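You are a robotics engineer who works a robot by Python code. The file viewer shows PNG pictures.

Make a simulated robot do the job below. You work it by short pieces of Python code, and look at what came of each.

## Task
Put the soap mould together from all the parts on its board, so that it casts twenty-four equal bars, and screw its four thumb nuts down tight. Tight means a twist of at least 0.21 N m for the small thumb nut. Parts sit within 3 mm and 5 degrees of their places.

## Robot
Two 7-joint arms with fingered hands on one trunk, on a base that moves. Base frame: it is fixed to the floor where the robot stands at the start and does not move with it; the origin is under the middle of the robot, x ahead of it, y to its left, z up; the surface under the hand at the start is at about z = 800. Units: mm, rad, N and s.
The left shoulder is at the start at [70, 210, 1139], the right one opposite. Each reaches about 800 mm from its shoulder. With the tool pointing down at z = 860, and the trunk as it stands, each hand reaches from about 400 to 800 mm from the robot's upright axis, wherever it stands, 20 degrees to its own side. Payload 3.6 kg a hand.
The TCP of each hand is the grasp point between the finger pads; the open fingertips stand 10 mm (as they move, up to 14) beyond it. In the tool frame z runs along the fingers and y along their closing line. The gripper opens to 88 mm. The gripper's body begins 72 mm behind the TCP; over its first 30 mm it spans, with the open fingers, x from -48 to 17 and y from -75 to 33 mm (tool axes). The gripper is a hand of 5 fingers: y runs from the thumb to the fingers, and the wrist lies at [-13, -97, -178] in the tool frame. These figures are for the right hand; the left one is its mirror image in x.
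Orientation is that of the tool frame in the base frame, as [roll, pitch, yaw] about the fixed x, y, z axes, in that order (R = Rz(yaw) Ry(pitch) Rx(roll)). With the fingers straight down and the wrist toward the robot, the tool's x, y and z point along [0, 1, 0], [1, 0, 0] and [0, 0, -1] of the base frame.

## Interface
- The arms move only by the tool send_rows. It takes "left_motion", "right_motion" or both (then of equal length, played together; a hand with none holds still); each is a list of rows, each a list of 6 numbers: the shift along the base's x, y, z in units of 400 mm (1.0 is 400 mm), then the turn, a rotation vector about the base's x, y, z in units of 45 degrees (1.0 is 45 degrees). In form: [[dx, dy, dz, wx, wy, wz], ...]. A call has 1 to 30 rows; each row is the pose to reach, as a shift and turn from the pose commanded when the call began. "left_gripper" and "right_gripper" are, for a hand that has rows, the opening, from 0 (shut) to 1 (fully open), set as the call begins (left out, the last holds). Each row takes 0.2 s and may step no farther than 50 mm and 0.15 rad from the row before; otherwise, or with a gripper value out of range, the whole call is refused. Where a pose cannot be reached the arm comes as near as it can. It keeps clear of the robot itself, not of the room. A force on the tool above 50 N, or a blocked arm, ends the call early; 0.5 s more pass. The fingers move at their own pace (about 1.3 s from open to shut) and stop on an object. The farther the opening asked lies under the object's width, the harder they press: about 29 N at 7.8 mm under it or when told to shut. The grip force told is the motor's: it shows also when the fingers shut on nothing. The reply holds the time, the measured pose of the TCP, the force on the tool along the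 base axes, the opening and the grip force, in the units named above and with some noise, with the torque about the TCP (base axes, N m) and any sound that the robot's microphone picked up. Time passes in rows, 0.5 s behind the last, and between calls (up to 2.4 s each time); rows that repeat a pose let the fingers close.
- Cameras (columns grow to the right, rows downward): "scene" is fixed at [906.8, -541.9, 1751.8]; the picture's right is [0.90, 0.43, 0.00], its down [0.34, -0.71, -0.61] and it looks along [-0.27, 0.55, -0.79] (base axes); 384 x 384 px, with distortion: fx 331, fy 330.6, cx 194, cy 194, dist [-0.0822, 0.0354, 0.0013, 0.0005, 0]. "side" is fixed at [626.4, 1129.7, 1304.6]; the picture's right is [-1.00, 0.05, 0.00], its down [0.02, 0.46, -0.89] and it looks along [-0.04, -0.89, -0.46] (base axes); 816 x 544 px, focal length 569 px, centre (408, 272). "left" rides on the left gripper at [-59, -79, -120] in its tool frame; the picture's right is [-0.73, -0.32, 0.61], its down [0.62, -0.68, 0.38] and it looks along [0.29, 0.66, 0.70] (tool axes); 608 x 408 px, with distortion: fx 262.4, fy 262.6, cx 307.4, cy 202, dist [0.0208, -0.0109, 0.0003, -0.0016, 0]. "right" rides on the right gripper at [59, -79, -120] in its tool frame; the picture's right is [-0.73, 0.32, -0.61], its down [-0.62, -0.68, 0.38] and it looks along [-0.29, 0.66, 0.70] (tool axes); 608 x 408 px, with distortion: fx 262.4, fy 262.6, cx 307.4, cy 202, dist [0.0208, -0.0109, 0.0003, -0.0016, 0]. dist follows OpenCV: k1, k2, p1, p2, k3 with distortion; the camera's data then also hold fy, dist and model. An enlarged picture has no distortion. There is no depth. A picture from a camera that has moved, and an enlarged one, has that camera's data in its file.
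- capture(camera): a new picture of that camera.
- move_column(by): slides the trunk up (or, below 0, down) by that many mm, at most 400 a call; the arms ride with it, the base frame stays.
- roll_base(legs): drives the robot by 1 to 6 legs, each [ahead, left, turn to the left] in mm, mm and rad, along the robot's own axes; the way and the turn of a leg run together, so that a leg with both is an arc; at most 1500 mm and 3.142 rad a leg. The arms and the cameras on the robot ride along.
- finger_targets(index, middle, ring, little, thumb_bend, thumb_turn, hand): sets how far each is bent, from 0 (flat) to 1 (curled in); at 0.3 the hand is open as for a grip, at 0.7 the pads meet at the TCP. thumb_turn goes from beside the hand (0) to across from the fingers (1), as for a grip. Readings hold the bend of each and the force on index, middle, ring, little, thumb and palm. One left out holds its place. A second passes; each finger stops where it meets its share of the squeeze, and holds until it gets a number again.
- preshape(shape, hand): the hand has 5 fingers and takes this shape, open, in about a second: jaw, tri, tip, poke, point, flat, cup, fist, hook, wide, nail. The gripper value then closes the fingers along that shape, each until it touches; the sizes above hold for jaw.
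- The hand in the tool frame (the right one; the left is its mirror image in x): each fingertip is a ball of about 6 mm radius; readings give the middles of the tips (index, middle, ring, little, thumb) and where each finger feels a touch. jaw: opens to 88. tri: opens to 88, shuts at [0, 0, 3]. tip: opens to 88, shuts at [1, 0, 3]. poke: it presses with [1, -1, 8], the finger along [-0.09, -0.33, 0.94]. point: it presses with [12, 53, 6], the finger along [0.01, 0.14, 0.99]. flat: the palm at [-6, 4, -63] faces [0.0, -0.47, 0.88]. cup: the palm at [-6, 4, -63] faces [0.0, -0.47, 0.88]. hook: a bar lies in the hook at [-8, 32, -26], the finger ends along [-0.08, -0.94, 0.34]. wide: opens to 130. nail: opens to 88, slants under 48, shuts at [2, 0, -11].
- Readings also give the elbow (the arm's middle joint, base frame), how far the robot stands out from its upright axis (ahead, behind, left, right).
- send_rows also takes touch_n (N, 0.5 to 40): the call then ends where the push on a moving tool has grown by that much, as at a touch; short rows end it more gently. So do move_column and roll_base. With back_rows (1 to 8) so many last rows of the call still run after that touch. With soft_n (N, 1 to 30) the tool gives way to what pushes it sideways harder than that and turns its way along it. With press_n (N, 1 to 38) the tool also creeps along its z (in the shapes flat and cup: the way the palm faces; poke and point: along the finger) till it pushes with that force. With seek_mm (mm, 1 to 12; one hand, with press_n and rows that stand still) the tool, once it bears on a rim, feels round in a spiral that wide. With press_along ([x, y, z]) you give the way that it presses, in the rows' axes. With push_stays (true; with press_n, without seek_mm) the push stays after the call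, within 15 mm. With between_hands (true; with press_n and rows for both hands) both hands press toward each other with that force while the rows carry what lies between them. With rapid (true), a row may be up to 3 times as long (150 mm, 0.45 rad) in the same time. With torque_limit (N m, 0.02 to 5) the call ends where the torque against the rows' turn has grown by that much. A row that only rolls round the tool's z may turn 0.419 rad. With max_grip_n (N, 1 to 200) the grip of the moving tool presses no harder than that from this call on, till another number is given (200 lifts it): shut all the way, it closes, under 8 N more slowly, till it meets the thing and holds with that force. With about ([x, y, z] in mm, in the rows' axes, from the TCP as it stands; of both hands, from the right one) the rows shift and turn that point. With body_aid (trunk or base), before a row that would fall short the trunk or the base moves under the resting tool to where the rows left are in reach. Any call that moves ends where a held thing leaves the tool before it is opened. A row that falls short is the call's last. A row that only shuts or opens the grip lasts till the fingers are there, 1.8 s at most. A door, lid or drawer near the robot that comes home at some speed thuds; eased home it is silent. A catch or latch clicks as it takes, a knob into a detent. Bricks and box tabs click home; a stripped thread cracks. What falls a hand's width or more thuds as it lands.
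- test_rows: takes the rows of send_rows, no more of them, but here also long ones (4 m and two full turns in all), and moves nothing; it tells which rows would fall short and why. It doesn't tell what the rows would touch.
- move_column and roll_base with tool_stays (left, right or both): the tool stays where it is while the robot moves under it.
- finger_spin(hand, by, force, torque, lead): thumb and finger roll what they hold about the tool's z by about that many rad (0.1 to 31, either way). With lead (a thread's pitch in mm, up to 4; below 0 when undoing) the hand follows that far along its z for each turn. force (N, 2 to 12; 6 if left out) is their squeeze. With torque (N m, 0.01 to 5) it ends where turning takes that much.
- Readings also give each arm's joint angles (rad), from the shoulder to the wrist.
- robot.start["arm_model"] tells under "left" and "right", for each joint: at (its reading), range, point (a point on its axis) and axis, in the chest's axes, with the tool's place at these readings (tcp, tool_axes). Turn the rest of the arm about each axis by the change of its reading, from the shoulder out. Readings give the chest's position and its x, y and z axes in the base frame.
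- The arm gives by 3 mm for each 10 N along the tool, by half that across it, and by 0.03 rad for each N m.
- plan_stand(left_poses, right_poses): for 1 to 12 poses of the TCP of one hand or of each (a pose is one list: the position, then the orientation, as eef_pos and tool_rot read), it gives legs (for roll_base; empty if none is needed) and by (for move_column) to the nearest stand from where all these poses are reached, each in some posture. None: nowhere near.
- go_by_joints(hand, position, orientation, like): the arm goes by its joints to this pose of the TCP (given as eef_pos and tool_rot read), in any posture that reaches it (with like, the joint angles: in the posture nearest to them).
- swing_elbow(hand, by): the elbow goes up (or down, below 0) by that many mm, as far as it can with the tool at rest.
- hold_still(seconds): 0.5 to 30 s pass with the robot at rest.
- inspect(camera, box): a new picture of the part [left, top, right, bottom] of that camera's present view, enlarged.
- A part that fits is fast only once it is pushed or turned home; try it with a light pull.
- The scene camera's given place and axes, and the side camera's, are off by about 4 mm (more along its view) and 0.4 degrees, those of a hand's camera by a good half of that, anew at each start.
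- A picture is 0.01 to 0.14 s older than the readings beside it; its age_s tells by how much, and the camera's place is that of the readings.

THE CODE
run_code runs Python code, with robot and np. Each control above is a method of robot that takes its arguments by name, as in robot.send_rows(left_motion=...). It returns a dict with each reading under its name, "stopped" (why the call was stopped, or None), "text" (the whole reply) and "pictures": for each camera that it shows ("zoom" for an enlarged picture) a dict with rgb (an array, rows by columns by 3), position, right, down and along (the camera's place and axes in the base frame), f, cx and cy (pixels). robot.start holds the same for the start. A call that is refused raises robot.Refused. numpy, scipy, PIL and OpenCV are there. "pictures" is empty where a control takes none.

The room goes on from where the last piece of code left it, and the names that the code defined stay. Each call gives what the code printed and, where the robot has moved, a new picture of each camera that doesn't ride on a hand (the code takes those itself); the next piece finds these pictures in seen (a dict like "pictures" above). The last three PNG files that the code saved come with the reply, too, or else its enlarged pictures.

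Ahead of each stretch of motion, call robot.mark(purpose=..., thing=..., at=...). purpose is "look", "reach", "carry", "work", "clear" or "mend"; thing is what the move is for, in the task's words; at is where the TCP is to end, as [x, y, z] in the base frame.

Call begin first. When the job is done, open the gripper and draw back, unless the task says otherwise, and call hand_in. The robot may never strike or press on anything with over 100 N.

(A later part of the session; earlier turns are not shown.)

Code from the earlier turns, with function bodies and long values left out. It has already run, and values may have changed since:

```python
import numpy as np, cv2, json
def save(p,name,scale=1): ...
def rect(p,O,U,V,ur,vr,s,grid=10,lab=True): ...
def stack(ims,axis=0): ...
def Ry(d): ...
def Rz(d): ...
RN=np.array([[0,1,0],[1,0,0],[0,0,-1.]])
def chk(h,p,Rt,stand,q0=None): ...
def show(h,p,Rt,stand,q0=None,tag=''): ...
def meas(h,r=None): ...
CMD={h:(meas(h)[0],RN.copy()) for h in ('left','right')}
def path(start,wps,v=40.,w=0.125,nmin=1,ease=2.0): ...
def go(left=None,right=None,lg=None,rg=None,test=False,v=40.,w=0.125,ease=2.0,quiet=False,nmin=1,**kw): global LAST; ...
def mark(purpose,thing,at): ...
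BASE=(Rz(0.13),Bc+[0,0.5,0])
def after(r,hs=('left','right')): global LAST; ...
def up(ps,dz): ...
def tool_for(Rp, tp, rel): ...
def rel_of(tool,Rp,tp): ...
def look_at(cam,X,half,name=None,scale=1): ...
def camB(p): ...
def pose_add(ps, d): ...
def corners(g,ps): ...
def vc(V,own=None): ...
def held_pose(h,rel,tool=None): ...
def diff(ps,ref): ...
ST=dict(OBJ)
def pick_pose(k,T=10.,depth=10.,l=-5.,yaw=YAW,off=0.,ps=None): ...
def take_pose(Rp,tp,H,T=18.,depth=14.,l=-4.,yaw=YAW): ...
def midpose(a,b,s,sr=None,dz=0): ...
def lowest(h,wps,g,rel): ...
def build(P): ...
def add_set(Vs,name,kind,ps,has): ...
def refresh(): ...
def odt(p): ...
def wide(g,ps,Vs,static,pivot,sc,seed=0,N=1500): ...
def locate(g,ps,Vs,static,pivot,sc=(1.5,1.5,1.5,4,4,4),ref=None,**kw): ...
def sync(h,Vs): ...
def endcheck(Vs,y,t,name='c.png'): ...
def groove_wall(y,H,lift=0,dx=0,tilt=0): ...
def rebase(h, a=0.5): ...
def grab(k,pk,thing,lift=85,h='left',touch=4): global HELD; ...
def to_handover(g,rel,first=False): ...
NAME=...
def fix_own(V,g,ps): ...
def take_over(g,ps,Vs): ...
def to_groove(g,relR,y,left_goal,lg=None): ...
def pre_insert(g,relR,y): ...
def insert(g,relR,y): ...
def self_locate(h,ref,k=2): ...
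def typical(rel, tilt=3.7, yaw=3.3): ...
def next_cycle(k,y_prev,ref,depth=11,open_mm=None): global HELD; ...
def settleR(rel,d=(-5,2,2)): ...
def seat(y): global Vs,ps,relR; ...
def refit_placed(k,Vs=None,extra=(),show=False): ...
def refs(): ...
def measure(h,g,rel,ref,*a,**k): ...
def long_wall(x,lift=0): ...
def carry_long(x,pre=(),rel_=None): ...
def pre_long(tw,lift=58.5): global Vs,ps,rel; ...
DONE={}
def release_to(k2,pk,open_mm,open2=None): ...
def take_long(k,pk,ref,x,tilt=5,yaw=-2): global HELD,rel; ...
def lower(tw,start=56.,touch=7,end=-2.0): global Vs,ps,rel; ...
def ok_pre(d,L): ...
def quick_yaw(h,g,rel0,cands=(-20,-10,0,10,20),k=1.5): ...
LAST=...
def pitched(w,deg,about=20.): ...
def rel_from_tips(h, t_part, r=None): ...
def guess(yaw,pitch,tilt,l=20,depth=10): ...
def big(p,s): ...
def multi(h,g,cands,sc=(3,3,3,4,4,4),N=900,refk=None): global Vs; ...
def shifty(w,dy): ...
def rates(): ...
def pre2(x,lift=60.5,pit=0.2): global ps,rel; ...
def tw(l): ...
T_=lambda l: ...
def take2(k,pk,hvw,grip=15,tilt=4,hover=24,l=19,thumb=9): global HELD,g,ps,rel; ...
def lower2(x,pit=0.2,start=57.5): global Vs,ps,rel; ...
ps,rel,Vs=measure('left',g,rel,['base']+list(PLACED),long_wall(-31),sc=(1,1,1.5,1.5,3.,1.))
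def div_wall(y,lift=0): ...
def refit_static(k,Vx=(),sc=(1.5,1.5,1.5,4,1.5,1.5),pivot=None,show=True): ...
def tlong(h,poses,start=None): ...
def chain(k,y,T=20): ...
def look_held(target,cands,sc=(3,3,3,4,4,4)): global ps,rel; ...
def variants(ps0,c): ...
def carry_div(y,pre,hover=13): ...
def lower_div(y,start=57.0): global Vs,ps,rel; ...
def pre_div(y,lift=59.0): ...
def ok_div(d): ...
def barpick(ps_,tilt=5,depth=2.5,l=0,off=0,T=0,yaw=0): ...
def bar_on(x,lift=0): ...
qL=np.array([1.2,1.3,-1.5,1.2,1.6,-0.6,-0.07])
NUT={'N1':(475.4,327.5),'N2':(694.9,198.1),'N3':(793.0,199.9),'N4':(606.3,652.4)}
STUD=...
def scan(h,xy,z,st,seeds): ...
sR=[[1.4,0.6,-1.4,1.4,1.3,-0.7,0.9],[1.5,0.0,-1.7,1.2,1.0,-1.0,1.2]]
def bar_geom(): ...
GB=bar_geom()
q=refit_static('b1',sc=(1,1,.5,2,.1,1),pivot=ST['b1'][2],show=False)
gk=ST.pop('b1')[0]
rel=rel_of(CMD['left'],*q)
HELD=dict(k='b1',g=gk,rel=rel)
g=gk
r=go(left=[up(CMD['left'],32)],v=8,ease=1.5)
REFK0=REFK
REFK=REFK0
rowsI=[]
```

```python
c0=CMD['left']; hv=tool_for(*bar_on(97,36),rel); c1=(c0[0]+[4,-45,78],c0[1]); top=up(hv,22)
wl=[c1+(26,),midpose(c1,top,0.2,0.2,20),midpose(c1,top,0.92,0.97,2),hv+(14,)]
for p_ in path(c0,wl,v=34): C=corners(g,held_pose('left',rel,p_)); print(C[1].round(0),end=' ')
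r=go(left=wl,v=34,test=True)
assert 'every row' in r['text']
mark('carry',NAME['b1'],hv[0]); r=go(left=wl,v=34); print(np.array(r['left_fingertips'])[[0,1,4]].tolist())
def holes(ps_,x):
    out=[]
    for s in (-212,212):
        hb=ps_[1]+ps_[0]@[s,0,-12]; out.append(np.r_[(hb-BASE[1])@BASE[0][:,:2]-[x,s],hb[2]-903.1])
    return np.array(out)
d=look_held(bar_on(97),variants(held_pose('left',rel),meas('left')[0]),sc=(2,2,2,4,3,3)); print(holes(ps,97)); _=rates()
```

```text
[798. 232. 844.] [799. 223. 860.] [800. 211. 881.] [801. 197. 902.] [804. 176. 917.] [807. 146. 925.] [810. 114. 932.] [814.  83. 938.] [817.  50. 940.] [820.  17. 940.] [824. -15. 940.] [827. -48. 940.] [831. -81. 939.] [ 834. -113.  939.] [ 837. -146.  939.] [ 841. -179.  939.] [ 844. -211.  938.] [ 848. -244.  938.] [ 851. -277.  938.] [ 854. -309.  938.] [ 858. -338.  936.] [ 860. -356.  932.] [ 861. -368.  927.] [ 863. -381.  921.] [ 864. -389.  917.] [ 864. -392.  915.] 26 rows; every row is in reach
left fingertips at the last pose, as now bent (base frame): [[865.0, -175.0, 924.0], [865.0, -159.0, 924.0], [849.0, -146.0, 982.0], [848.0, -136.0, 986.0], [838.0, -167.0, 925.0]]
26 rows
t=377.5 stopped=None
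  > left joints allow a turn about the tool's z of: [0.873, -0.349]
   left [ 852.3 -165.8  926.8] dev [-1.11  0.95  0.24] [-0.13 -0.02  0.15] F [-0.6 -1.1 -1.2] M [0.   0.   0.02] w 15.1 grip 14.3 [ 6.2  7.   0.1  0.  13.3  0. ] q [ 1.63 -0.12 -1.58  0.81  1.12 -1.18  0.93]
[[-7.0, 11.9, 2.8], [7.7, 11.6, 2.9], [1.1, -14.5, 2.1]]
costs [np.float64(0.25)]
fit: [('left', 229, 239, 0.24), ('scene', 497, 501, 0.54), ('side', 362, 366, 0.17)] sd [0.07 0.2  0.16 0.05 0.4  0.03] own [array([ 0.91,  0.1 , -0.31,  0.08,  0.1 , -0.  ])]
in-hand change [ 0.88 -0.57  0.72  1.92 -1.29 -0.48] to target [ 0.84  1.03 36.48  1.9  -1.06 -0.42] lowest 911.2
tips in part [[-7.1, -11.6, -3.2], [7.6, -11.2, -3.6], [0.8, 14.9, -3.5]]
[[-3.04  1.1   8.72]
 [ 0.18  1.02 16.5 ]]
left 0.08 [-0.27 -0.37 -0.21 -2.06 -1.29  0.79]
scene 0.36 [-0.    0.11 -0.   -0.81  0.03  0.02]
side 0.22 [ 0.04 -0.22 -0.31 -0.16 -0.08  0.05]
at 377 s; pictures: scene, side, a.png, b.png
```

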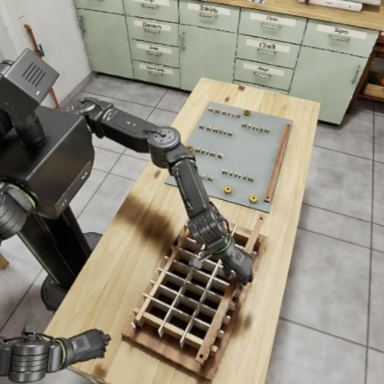

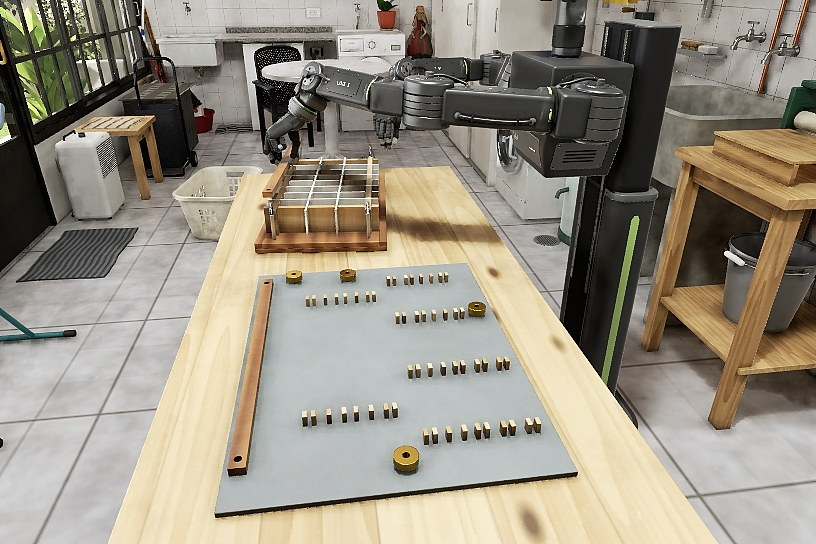

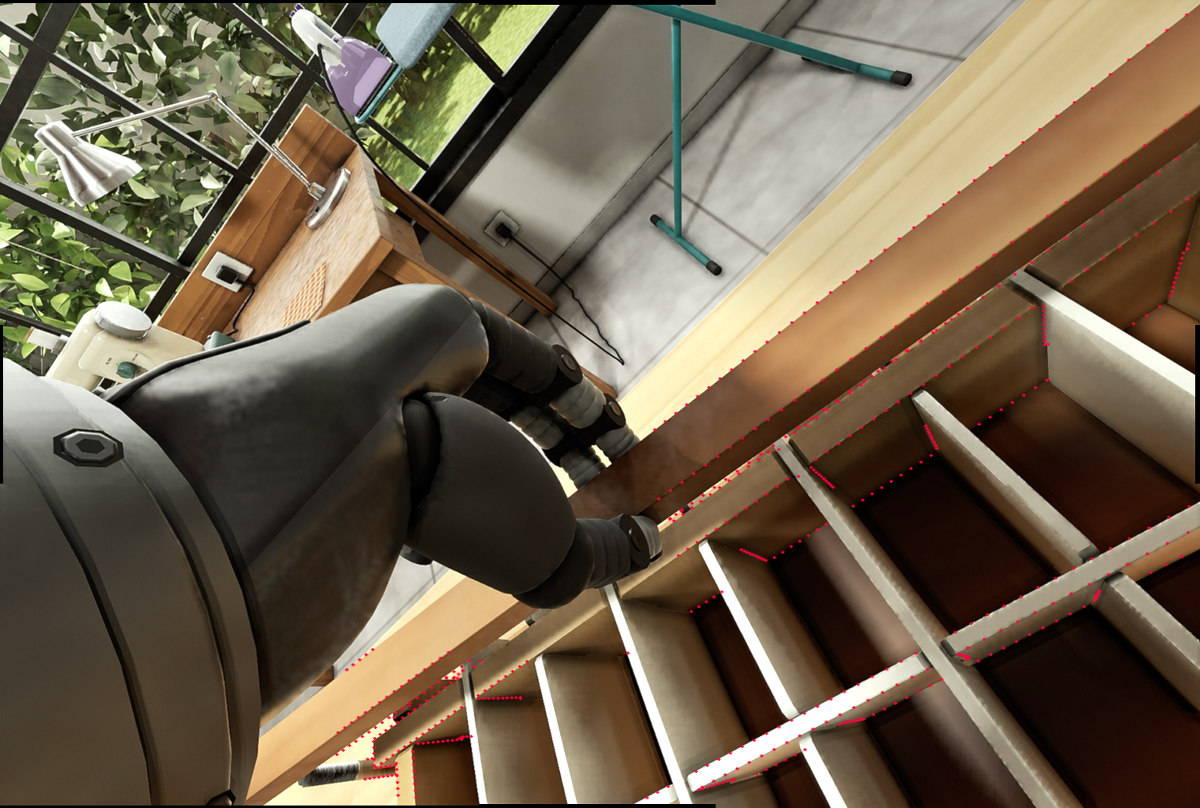

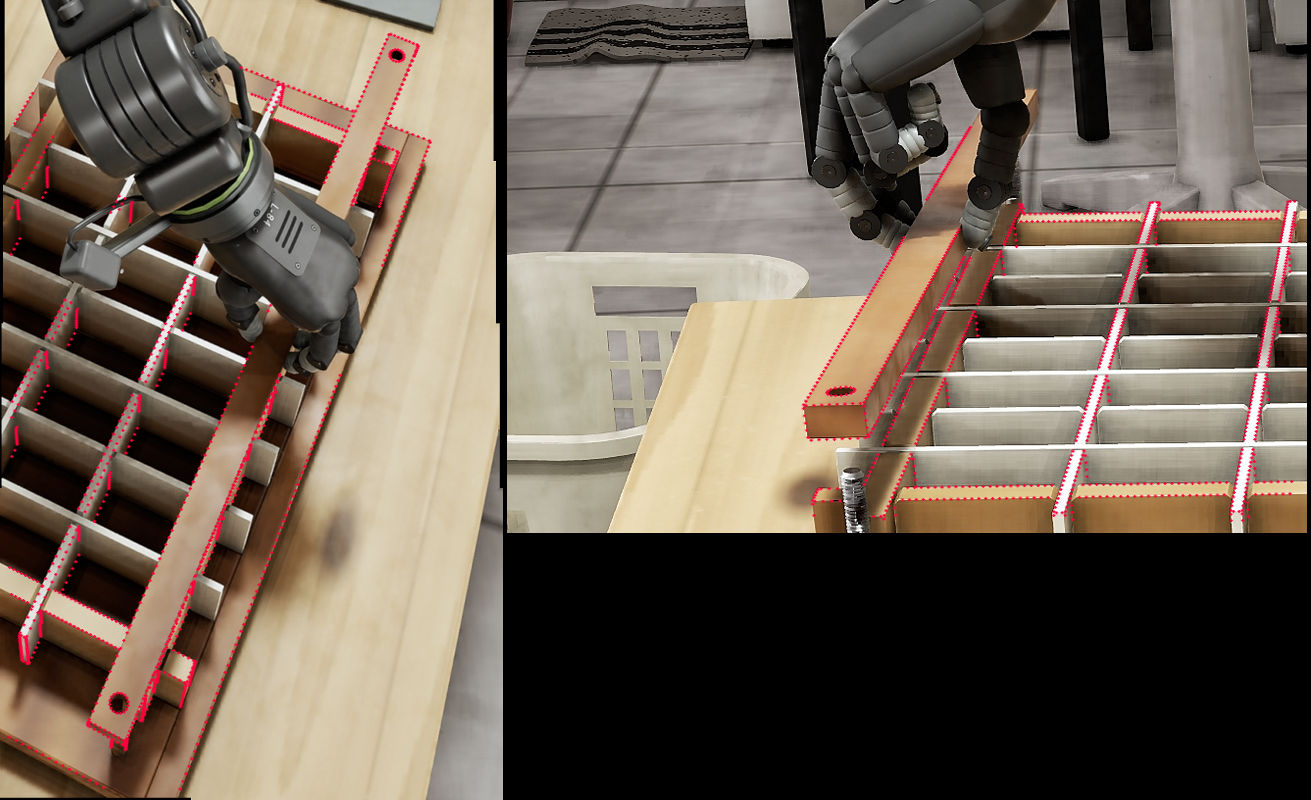

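```python
def bar_at(x,hlow,pit):  # right (-y) hole's underside hlow above the stud's top
    w=bar_on(x,23.9+hlow); c=w[1]+w[0]@[-212,0,-12]; Rr=w[0]@Ry(pit)@w[0].T; return Rr@w[0],c+Rr@(w[1]-c)
tg=tool_for(*bar_at(97,3.0,-0.6),rel); mark('carry',NAME['b1'],tg[0])
r=go(left=[midpose(CMD['left'],tg,0.5,0.8),tg],v=2.5,w=0.02,ease=1.5)
d=look_held(bar_on(97),[held_pose('left',rel)],sc=(1.5,1.5,1.5,2,1.5,1.5)); print(holes(ps,97))
```

```text
5 rows
t=378.9 stopped=None
  > left joints allow a turn about the tool's z of: [1.047, -0.524]
   left [ 854.3 -167.8  919.6] dev [ 1.4  -0.01  0.66] [ 0.44  0.4  -0.09] F [-0.4 -0.3 -0.2] M [ 0.01 -0.01  0.  ] w 15.1 grip 14.8 [ 6.2  7.4  0.   0.  13.7  0. ] q [ 1.61 -0.11 -1.6   0.84  1.08 -1.16  0.98]
costs [np.float64(0.22)]
fit: [('left', 235, 243, 0.31), ('scene', 496, 501, 0.6), ('side', 366, 367, 0.24)] sd [0.08 0.21 0.17 0.06 0.4  0.03] own [array([ 0.27,  0.5 , -0.76,  0.05, -0.  ,  0.03])]
in-hand change [-0.72  0.08 -0.69  0.04  0.26 -0.03] to target [-1.04 -0.5  29.28  0.42 -0.78 -0.17] lowest 905.3
tips in part [[-7.2, -12.0, -3.2], [7.9, -12.8, -3.3], [0.7, 14.4, -3.4]]
[[-0.22 -0.85  2.5 ]
 [ 1.05 -0.89  8.3 ]]
at 379 s; pictures: scene, side, a.png, b.png
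```

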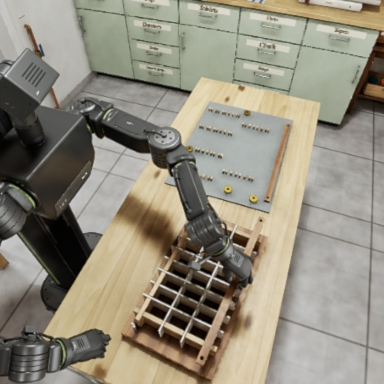

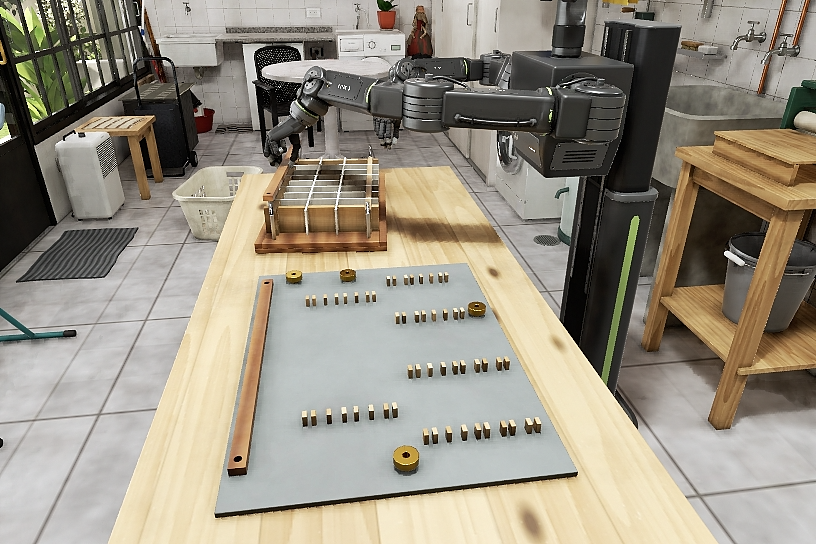

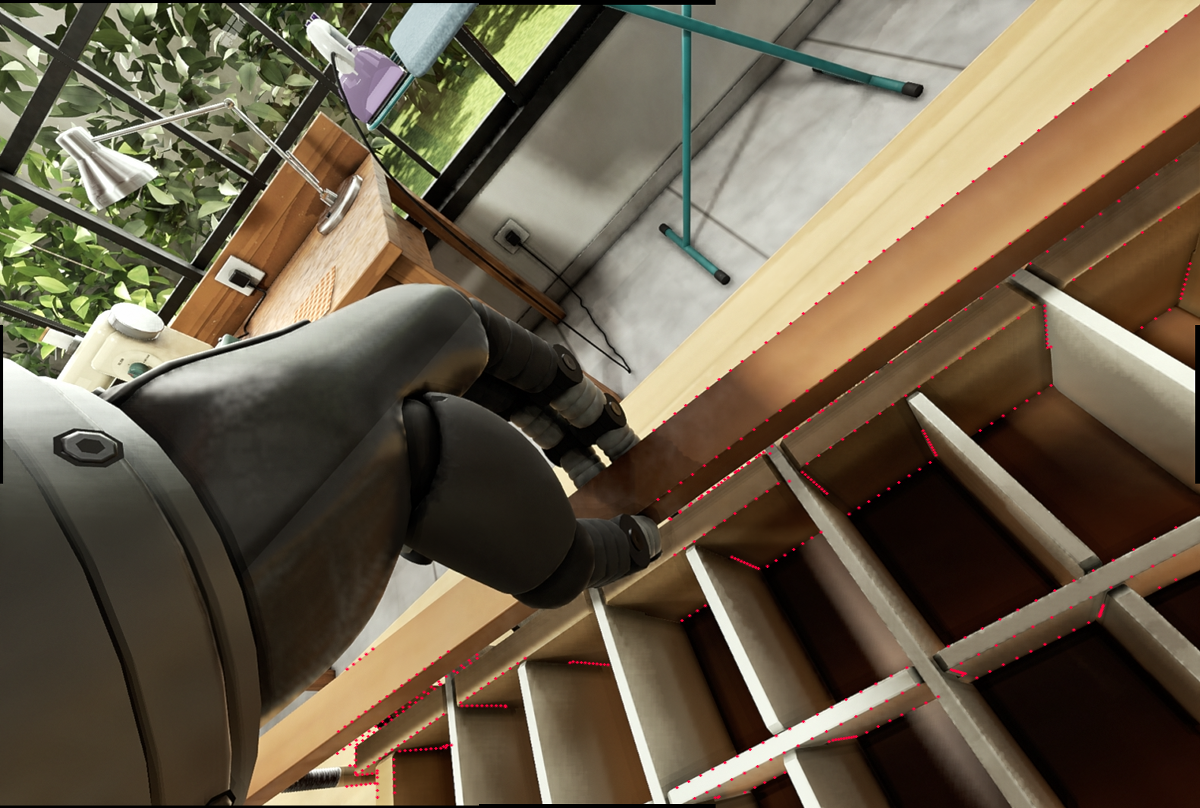

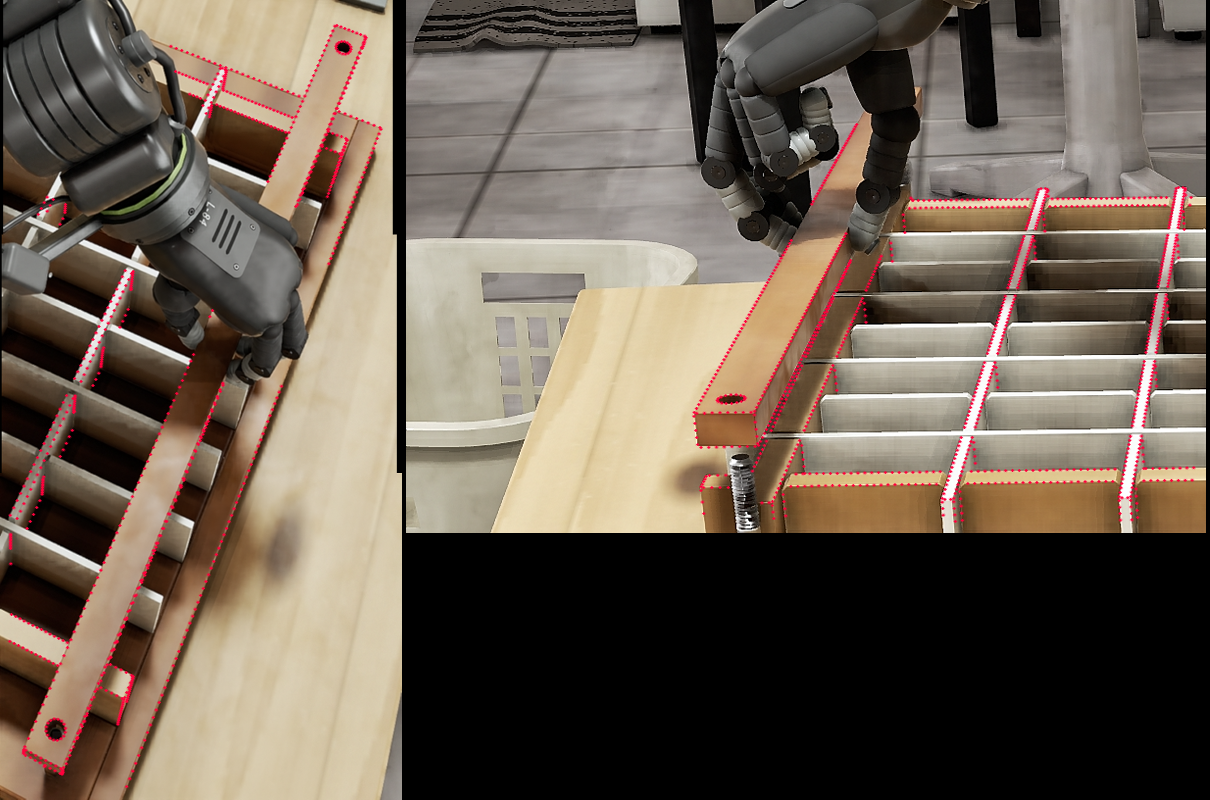

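```python
def seat_bar(x):
    global ps,rel,Vs
    mark('carry',NAME[HELD['k']],tool_for(*bar_on(x),rel)[0]); h0=holes(ps,x); pit=diff(ps,bar_on(x))[4]
    r=go(left=[tool_for(*bar_at(x,min(1.0,h0[0,2]-1),pit),rel)+(1.0,),tool_for(*bar_at(x,-10,pit),rel)+(3,)],ease=0,touch_n=3)
    d=look_held(bar_on(x),[held_pose('left',rel)],sc=(1,1,1.5,2,1.5,1)); hh=holes(ps,x); print(hh)
    if r['stopped'] or hh[:,2].max()>-1.8 or np.abs(hh[:,:2]).max()>1.4: return False
    r=go(left=[tool_for(*bar_on(x,-0.3),rel)+(3.5,)],ease=0,touch_n=3)
    d=look_held(bar_on(x),[held_pose('left',rel)],sc=(1,1,1.5,2,1.5,1)); print(holes(ps,x)); return True
print(seat_bar(97))
```

```text
6 rows
t=380.7 stopped=None
  > left joints allow a turn about the tool's z of: [1.047, -0.524]
   left [ 853.6 -167.4  907.6] dev [ 0.62 -0.29  0.28] [-0.23 -0.24 -0.06] F [ 0.4 -0.1 -0.5] M [0.   0.   0.03] w 15.1 grip 15.0 [ 6.1  7.3  0.   0.  13.7  0. ] q [ 1.59 -0.1  -1.61  0.87  1.05 -1.14  1.01]
costs [np.float64(0.21)]
fit: [('left', 249, 249, 0.57), ('scene', 495, 502, 0.45), ('side', 368, 370, 0.35)] sd [0.08 0.22 0.17 0.06 0.41 0.03] own [array([-0.08, -0.19, -0.18,  0.03, -0.02,  0.02])]
in-hand change [ 0.65  0.91 -0.99 -0.07 -0.06 -0.03] to target [ 0.06  0.17 16.41 -0.34 -0.63 -0.12] lowest 893.1
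tips in part [[-7.9, -12.0, -2.4], [7.1, -11.7, -2.9], [-0.0, 14.5, -2.5]]
[[-0.53  0.21 -9.79]
 [ 0.32  0.18 -5.15]]
5 rows
t=382.1 stopped=None
  > left joints allow a turn about the tool's z of: [1.047, -0.524]
   left [ 855.1 -167.   889.9] dev [ 1.21  0.58 -1.31] [-0.14 -0.03  0.37] F [ 0.2 -0.4  0.3] M [ 0.   -0.02  0.01] w 15.1 grip 15.0 [ 6.3  7.6  0.   0.1 14.7  0. ] q [ 1.56 -0.1  -1.61  0.86  1.03 -1.11  1.03]
costs [np.float64(0.31)]
fit: [('left', 208, 241, 0.28), ('scene', 488, 493, 0.54), ('side', 357, 366, 0.27)] sd [0.07 0.23 0.19 0.06 0.41 0.03] own [array([ 0.24,  0.16, -1.1 , -0.  ,  0.  , -0.04])]
in-hand change [ 0.1  -0.21  1.4   0.45 -0.18 -0.27] to target [ 0.27 -0.48  0.31  0.42 -0.01  0.13] lowest 879.4
tips in part [[-7.7, -12.9, -3.8], [7.2, -13.0, -3.7], [0.1, 13.6, -4.3]]
[[  0.88   0.27 -23.62]
 [ -0.09   0.27 -23.53]]
True
at 382 s; pictures: scene, side, a.png, b.png
```

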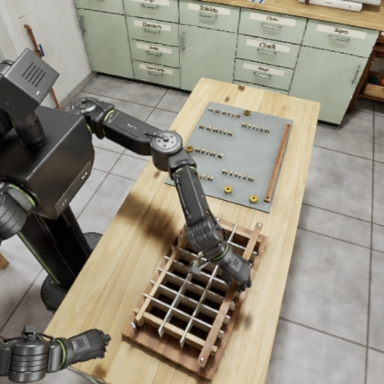

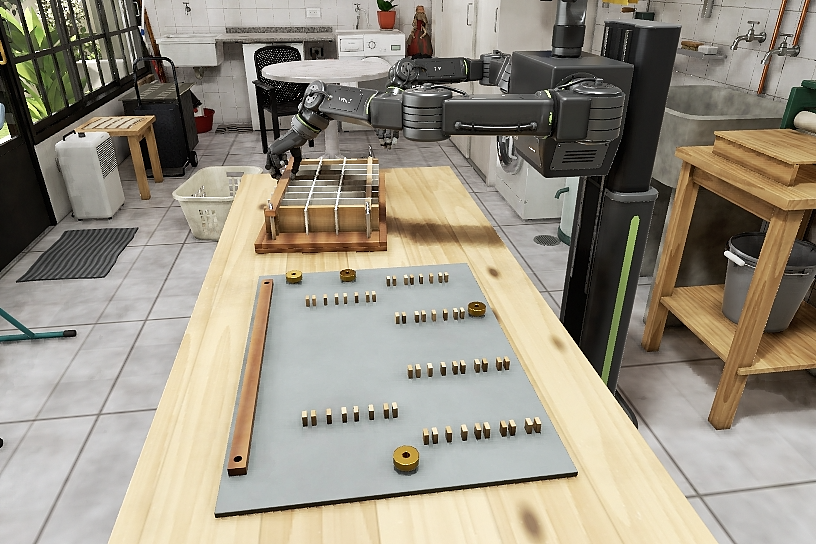

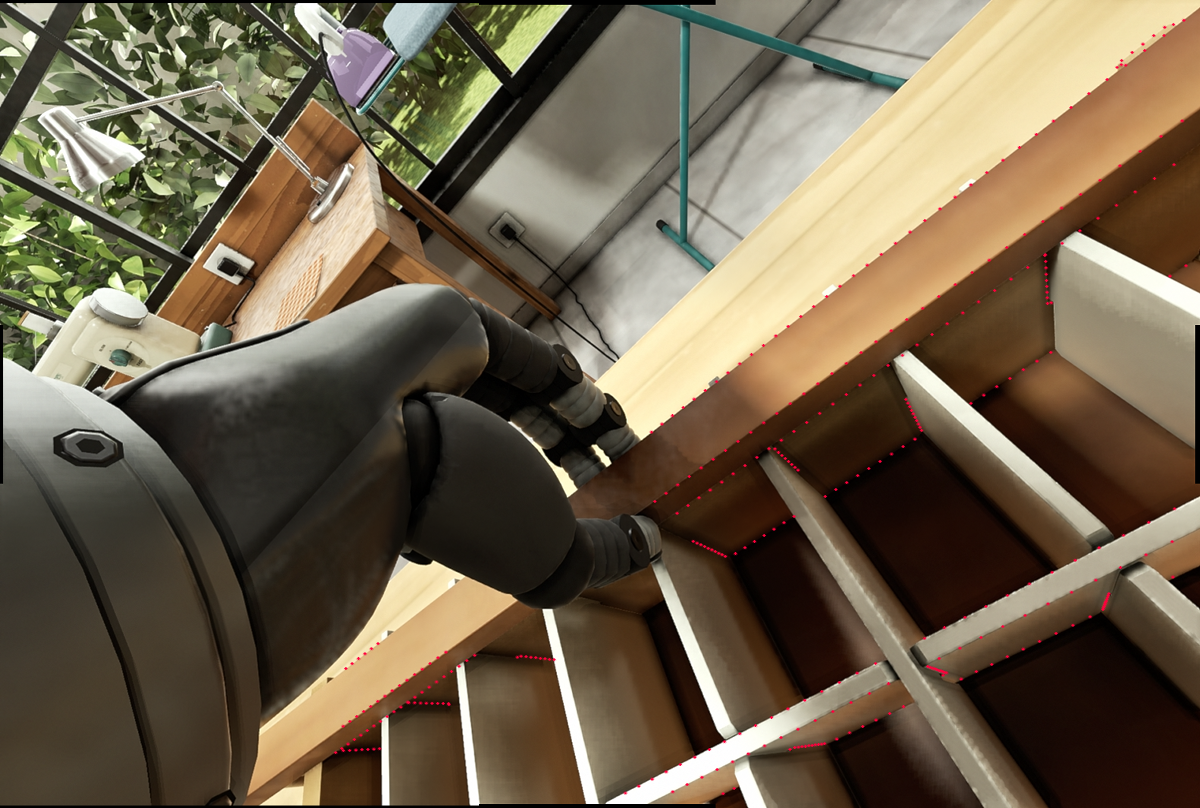

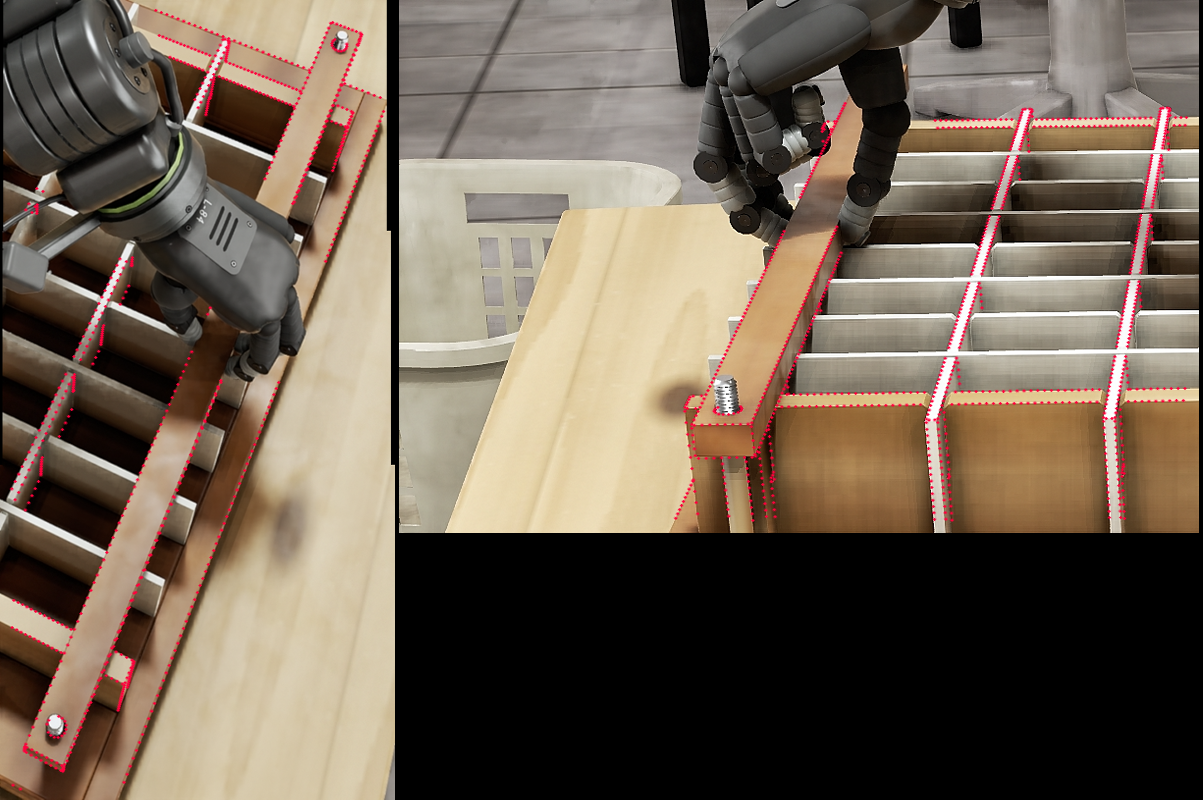

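```python
qR=np.array(LAST['right_joint angles']); print(qR)
def scan2(h,xy,z,st,q0,yaws):
    out=[]
    for yw in yaws:
        q,err,mg,P=chk(h,np.r_[xy,z],Rz(yw)@RN,st,np.array(q0))
        if err<0.5 and mg.min()>0.08: out.append('%d:%.1f(%.1f,%.1f,%.1f)'%(yw,mg.min(),q[4],q[5],q[6]))
    return ' '.join(out)
for dy in (120,170):
    st=(181.4-0.0988*dy,-136.7+0.995*dy,5.27,-55); print('=== dy',dy)
    show('left',*barpick(ST['b2'][1:],0),st,qL,'b2'); show('left',*barpick(bar_on(-97),0),st,qL,'near'); show('left',*up(barpick(bar_on(-97),0),55),st,qL,'near+')
    for h,ks,q0 in (('left',('N1','N4','S1','S2'),qL),('right',('N2','N3','S3','S4'),sR[0]),('right',('N2','N3','S3','S4'),qR)):
        for k in ks:
            xy={**NUT,**STUD}[k]; print(h,k,scan2(h,xy,817 if k[0]=='N' else 910,st,q0,range(-90,91,22) if h=='left' else range(-22,111,22)))
```

```text
[ 1.95  1.74 -1.96  2.03 -1.21  1.09  2.4 ]
=== dy 120
b2 left err 0.0 q [ 1.38  0.8  -1.55  0.92  1.43 -0.75  0.18] minmargin 0.66@6 elbow [ 431.  418. 1043.]
near left err 0.0 q [ 1.93 -0.29 -1.99  1.42  1.32 -1.16  1.74] minmargin 0.11@2 elbow [ 501.  110. 1175.]
near+ left err 0.0 q [ 2.08 -0.28 -1.97  1.41  1.49 -1.14  1.66] minmargin 0.12@2 elbow [ 484.  111. 1216.]
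left N1 -90:0.3(2.1,-1.1,-1.4) -68:0.4(2.0,-0.8,-1.1) -46:0.2(1.7,-0.6,-0.6) -24:0.1(1.1,-0.5,0.3)
left N4 -24:0.2(2.2,-1.2,-1.4) -2:0.6(2.0,-0.9,-0.8) 20:0.7(1.6,-0.7,-0.0) 42:0.6(1.2,-0.8,0.7) 64:0.4(1.0,-1.0,1.2) 86:0.2(1.0,-1.2,1.6)
left S1 -90:0.4(2.1,-1.0,-0.8) -68:0.6(1.8,-0.8,-0.2) -46:0.6(1.4,-0.8,0.5) -24:0.5(1.1,-0.9,1.2) -2:0.4(1.1,-1.0,1.7) 20:0.3(1.3,-1.1,2.0) 42:0.2(1.6,-1.2,2.3) 64:0.1(1.9,-1.3,2.4)
left S2 -46:0.5(1.8,-0.9,-0.4) -24:0.5(1.5,-0.9,0.3) -2:0.4(1.3,-1.0,0.9) 20:0.3(1.4,-1.1,1.3) 42:0.1(1.4,-1.3,1.5)
right N2 0:0.1(1.1,-1.2,1.7) 22:0.3(1.0,-1.0,1.4) 44:0.4(1.1,-0.9,0.9) 66:0.4(1.4,-0.8,0.2) 88:0.3(1.8,-0.9,-0.6) 110:0.2(2.1,-1.1,-1.2)
right N3 44:0.1(1.4,-0.8,0.2)
right S3 -22:0.1(1.0,-1.3,1.2) 0:0.4(1.2,-1.0,0.7) 22:0.5(1.5,-0.9,0.1) 44:0.4(1.9,-1.0,-0.5) 66:0.2(2.1,-1.2,-1.0)
right S4 -22:0.4(1.2,-1.0,0.9) 0:0.5(1.4,-0.9,0.4) 22:0.5(1.8,-0.9,-0.3) 44:0.3(2.1,-1.1,-1.0)
right N2 88:0.3(-1.1,0.8,2.5) 110:0.1(-0.9,1.1,1.9)
right N3 
right S3 44:0.4(-1.3,1.0,2.6) 66:0.2(-1.0,1.2,2.1)
right S4 22:0.2(-1.1,0.8,2.8) 44:0.3(-0.8,1.1,2.1)
=== dy 170
b2 left err 0.0 q [ 1.41  0.78 -1.6   1.05  1.3  -0.77  0.4 ] minmargin 0.65@6 elbow [ 431.  463. 1046.]
near left err 22.1 q [ 1.8  -0.4  -1.89  1.16  1.27 -1.25  1.62] minmargin 0.00@2 elbow [ 493.  127. 1139.]
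near+ left err 20.4 q [ 1.97 -0.4  -1.89  1.15  1.45 -1.24  1.56] minmargin 0.00@2 elbow [ 480.  126. 1183.]
left N1 -90:0.4(2.0,-1.0,-1.2) -68:0.3(1.8,-0.8,-0.8) -46:0.1(1.5,-0.6,-0.2)
left N4 -24:0.4(2.2,-1.0,-1.1) -2:0.7(1.9,-0.7,-0.5) 20:0.7(1.4,-0.7,0.3) 42:0.5(1.0,-0.9,0.9) 64:0.3(0.9,-1.1,1.4) 86:0.1(1.0,-1.3,1.8)
left S1 -90:0.5(2.1,-0.9,-0.7) -68:0.6(1.7,-0.8,-0.1) -46:0.6(1.4,-0.8,0.6) -24:0.5(1.2,-0.9,1.2) -2:0.4(1.2,-1.0,1.7) 20:0.3(1.4,-1.1,2.0) 42:0.2(1.7,-1.2,2.2)
left S2 -46:0.3(1.8,-1.0,-0.4) -24:0.4(1.5,-0.9,0.3) -2:0.4(1.3,-1.0,0.9) 20:0.2(1.3,-1.2,1.2)
right N2 -22:0.1(1.4,-1.3,2.0) 0:0.3(1.1,-1.2,1.8) 22:0.4(1.0,-1.0,1.4) 44:0.5(1.1,-0.9,0.9) 66:0.6(1.4,-0.8,0.2) 88:0.5(1.8,-0.8,-0.5) 110:0.3(2.1,-1.1,-1.2)
right N3 0:0.2(1.1,-1.1,1.3) 22:0.3(1.1,-0.9,0.9) 44:0.4(1.3,-0.8,0.3) 66:0.3(1.7,-0.9,-0.5)
right S3 -22:0.2(1.0,-1.2,1.0) 0:0.4(1.3,-1.0,0.5) 22:0.5(1.7,-0.9,-0.1) 44:0.4(2.0,-1.1,-0.7) 66:0.1(2.1,-1.3,-1.2)
right S4 -22:0.4(1.3,-1.0,0.7) 0:0.5(1.5,-0.9,0.1) 22:0.4(1.9,-1.0,-0.5)
right N2 88:0.5(-1.1,0.7,2.5) 110:0.4(-0.8,1.0,1.9)
right N3 66:0.3(-1.1,0.8,2.6)
right S3 44:0.4(-1.2,1.1,2.4) 66:0.1(-1.0,1.3,2.0)
right S4 22:0.4(-1.0,0.9,2.6)
at 382 s; pictures: none, as the robot has not moved
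```

```python
ST['b1']=(GB,)+ps; DONE['b1']=1
pk=barpick(ST['b2'][1:],0.5,depth=1.2,off=-1.3); print(pk[0])
sh=130*np.array([-0.0988,0.995,0]); c0=CMD['left']; a=up(c0,48); b=(pk[0]-sh+[0,0,50],pk[1])
m1=midpose(a,b,0.55,0.55); m1=(np.r_[m1[0][:2],a[0][2]+2],m1[1])
wl=[up(c0,16)+(14,),a,m1,b]; cr=CMD['right']; wr=[(cr[0]+[-20,0,115],cr[1])]
r=go(left=wl,right=wr,test=True)
assert 'every row' in r['text']
mark('clear',NAME['b1'],a[0]); go(left=[c0],lg=27/88,quiet=True)
mark('reach',NAME['b2'],pk[0]); r=go(left=wl,right=wr)
hd=LAST['robot x, y, heading'][2]; leg=Rz(-np.degrees(hd))@sh; print(leg)
r=robot.roll_base(legs=[[float(leg[0]),float(leg[1]),0.0]]); after(r)
V=self_locate('left',['b2'],k=2.5)
```

```text
[816.58 436.37 817.48]
17 rows; every row is in reach
left fingertips at the last pose, as now bent (base frame): [[842.0, 301.0, 864.0], [841.0, 316.0, 865.0], [823.0, 327.0, 922.0], [820.0, 337.0, 926.0], [814.0, 307.0, 865.0]]
right fingertips at the last pose, as now bent (base frame): [[585.0, -448.0, 999.0], [598.0, -456.0, 999.0], [597.0, -484.0, 1050.0], [605.0, -490.0, 1055.0], [572.0, -487.0, 1000.0]]
17 rows
t=388.0 stopped=None
  > left joints allow a turn about the tool's z of: [0.698, -1.396]
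  > right joints allow a turn about the tool's z of: [0.349, -0.175]
   left [828.9 308.2 867. ] dev [-0.52  1.18 -0.48] [ 0.07  0.13 -0.25] F [0.1 0.2 0.6] M [-0.03 -0.02 -0.03] w 26.0 grip 0.2 [0.  0.2 0.1 0.1 0.1 0. ] q [ 1.46  0.85 -1.52  1.04  1.36 -0.85  0.26]
   right [ 581.4 -468.7 1002.4] dev [ 0.7 -0.9 -2.1] [0. 0. 0.] F [-0.4 -0.2 -0.9] M [-0.03  0.04  0.01] w 26.8 grip 0.2 [0.1 0.1 0.1 0.  0.  0. ] q [ 2.14  1.74 -1.75  2.05 -1.12  1.41  2.56]
[ -0.91 129.98   0.  ]
t=389.8 stopped=None
   left [816.1 437.5 866.3] dev [0. 0. 0.] [0. 0. 0.] F [-0.6 -0.6  0. ] M [ 0.02 -0.03 -0.03] w 26.0 grip 0.1 [0.  0.  0.  0.  0.  0.1] q [ 1.46  0.84 -1.52  1.04  1.36 -0.85  0.26]
   right [ 567.  -337.7 1003.1] dev [0. 0. 0.] [0. 0. 0.] F [-0.9  0.8  0. ] M [-0.01  0.    0.  ] w 26.8 grip 0.1 [0.1 0.  0.  0.  0.1 0.1] q [ 2.14  1.74 -1.75  2.05 -1.12  1.41  2.56]
base [166.6, -7.8, 0.094] chest [171.1, -4.3, 1087.9]
own left [ 0.32  0.23 -1.28  0.02  0.02 -0.05] cmd shift [-1.05 -0.65  0.55]
at 390 s; pictures: scene, side, c.png
```

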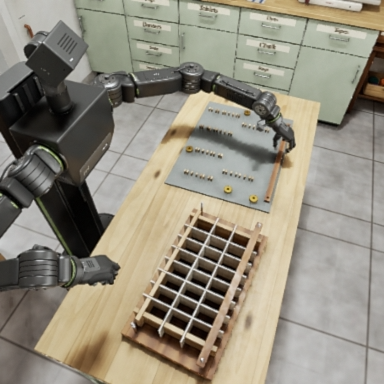

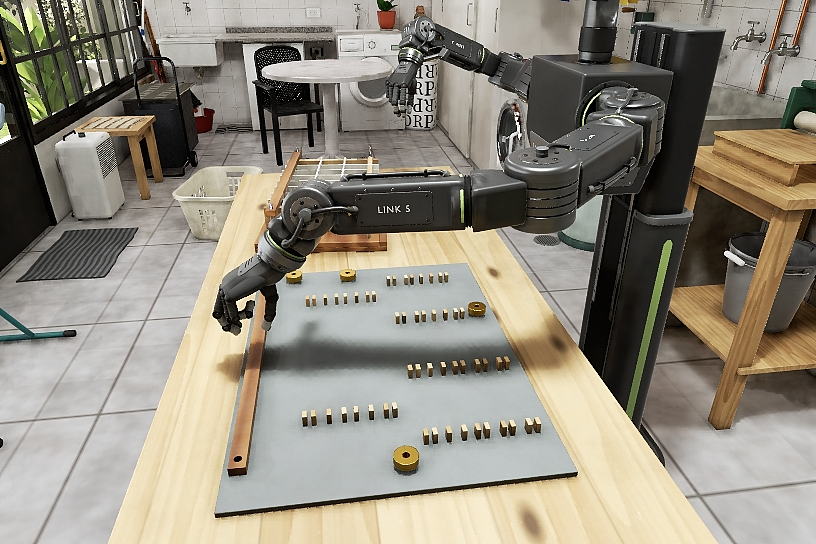

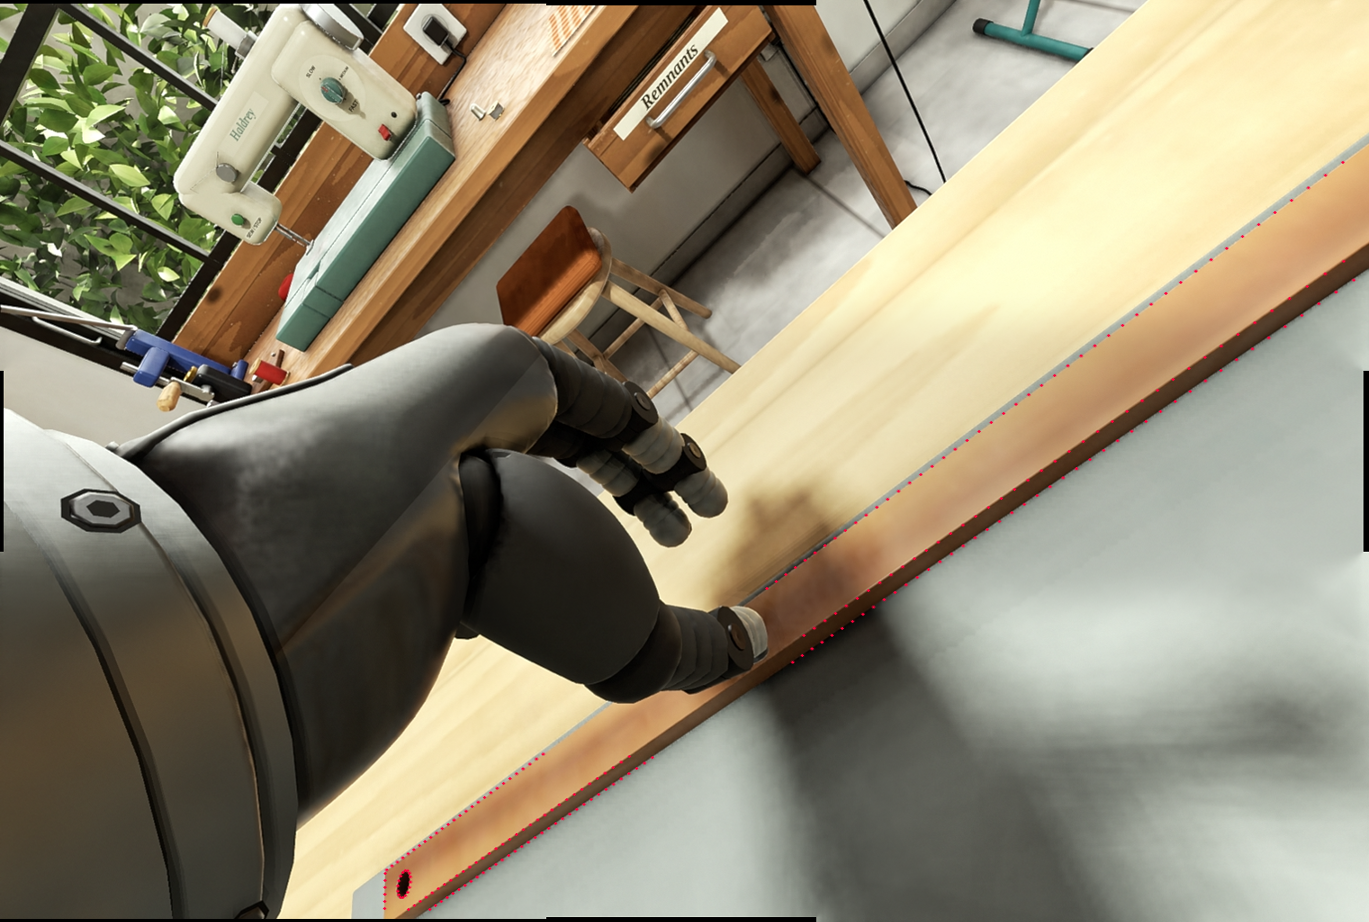

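```python
pk=barpick(ST['b2'][1:],0.3,depth=2.2,off=-0.7)
mark('reach',NAME['b2'],pk[0]); r=go(left=[up(pk,14)+(18,),up(pk,5)+(6,)],ease=1.0,quiet=True,nmin=1) if False else None
r=go(left=[up(pk,6)+(5,),pk+(1.5,)],ease=0,touch_n=2.0); print(r['left_fingertips'],r.get('left_touch'))
Rb,tb=ST['b2'][1:]; print(((meas('left')[0]+np.array(r['left_fingertips'])@meas('left')[1].T-tb)@Rb)[[0,1,4]])
p=look_at('side',tb,45); ims=[rect(p,tb+Rb@[l,0,0],Rb[:,1],[0,0,1],(-42,40),(-18,30),11,grid=5) for l in (0,7)]
for im in ims:
    for z in (0,-11.6): cv2.line(im,(0,int((30-z)*11)),(im.shape[1],int((30-z)*11)),(0,255,0),1)
save(stack(ims,0),'a.png')
```

```text
13 rows
t=393.2 stopped=stopped in row 13 (left hand): the force on the tool changed by as much as was asked; the commanded pose now lies on the row's line, as far along as the tool got
  > left joints allow a turn about the tool's z of: [0.524, -1.396]
  > stopped in row 13 (left hand): the force on the tool changed by as much as was asked; the commanded pose now lies on the row's line, as far along as the tool got
   left [819.5 436.6 819. ] dev [2.32 0.17 2.51] [0.13 0.05 0.09] F [ 0.6  0.4 -0.3] M [ 0.03 -0.01 -0.01] w 26.0 grip 0.0 [0.  0.1 0.  0.1 0.  0. ] q [ 1.37  0.81 -1.51  0.98  1.35 -0.77  0.25]
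[[-6.5, 18.4, 3.9], [7.4, 19.4, 3.3], [20.6, -6.2, -46.2], [30.5, -7.1, -52.1], [-0.3, -20.2, 3.5]] None
[[ -6.51 -20.08  -3.55]
 [  7.39 -21.05  -2.91]
 [ -0.38  18.53  -3.31]]
at 393 s; pictures: scene, side, a.png
```

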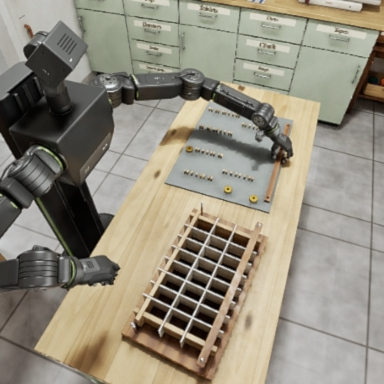

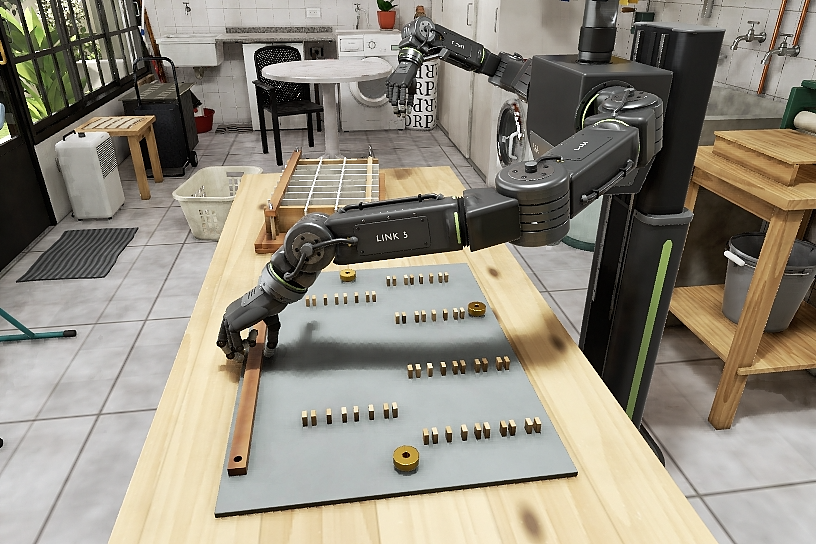

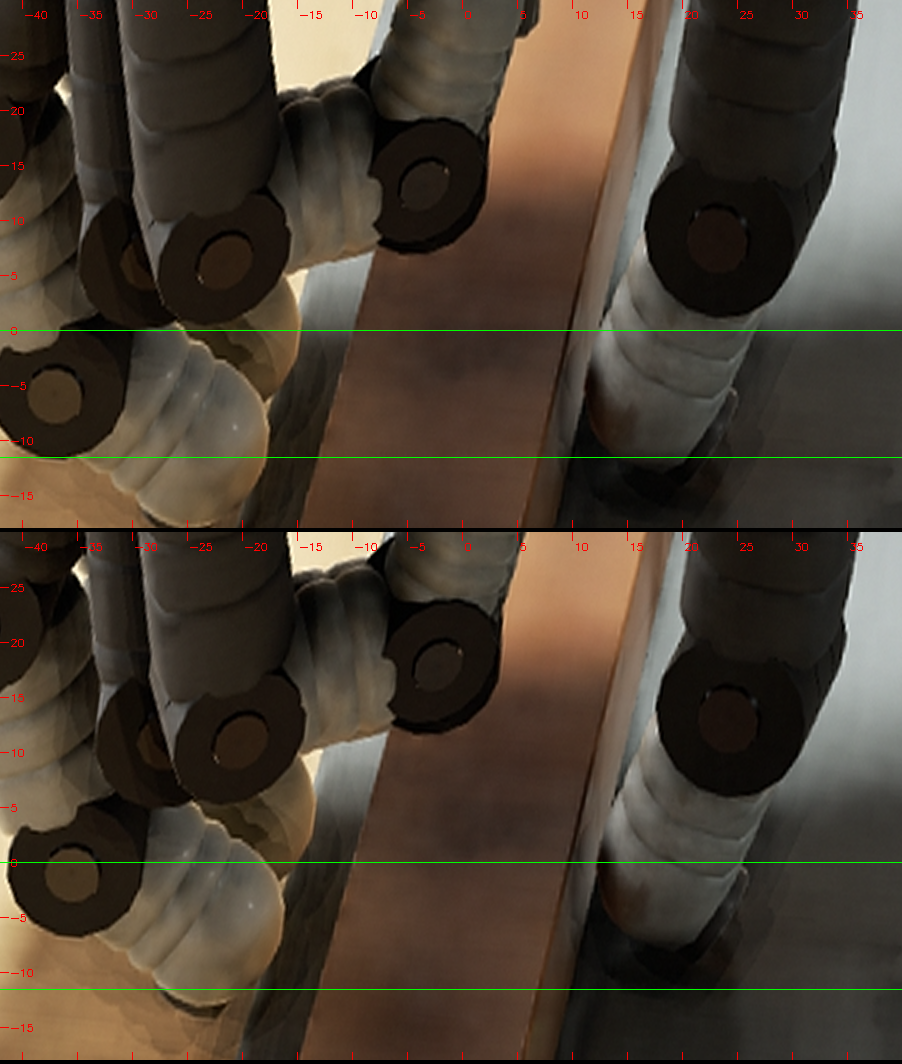

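```python
c0=CMD['left']; tgt=(c0[0]+1.5*Rb[:,1]+[0,0,-0.3],c0[1])
r=go(left=[tgt],lg=0,max_grip_n=15,v=0.32,ease=0); print(r['left_fingertips'],r.get('left_touch'))
q=refit_static('b2',sc=(1,1.5,.5,2,.1,1),pivot=ST['b2'][2],show=False)
print(((meas('left')[0]+np.array(r['left_fingertips'])@meas('left')[1].T-q[1])@q[0])[[0,1,4]])
```

```text
5 rows
t=395.2 stopped=None
  > left joints allow a turn about the tool's z of: [0.524, -1.396]
   left [816.3 436.7 817.2] dev [-1.71  0.24 -1.48] [ 0.01 -0.06 -0.  ] F [0.3 0.7 2.2] M [0.03 0.   0.02] w 12.8 grip 15.3 [ 9.2  7.1  0.1  0.  16.2  0. ] q [ 1.37  0.81 -1.52  0.99  1.34 -0.76  0.26]
[[-7.5, 11.8, 3.7], [6.6, 12.1, 3.6], [21.3, -6.1, -53.7], [29.9, -5.8, -58.1], [0.2, -15.5, 2.2]] [[-8.1, 9.1, 4.6], [6.9, 9.1, 3.1], None, None, [0.4, -11.9, 2.6]]
fit: [('scene', 444, 462, 0.27), ('side', 324, 326, 0.58)] sd [0.09 0.34 0.36 0.13 0.53 0.03] own []
b2 cost 0.30 [-0.19  0.32  0.19  0.94  0.05 -1.82] [ 0.31  0.01 93.72] [817.55 436.27 818.88]
[[ -6.58 -10.91  -5.15]
 [  7.52 -10.74  -5.  ]
 [  0.2   16.66  -4.23]]
at 395 s; pictures: scene, side, 2140_zoom.png, 2141_zoom.png, 2142_zoom.png
```

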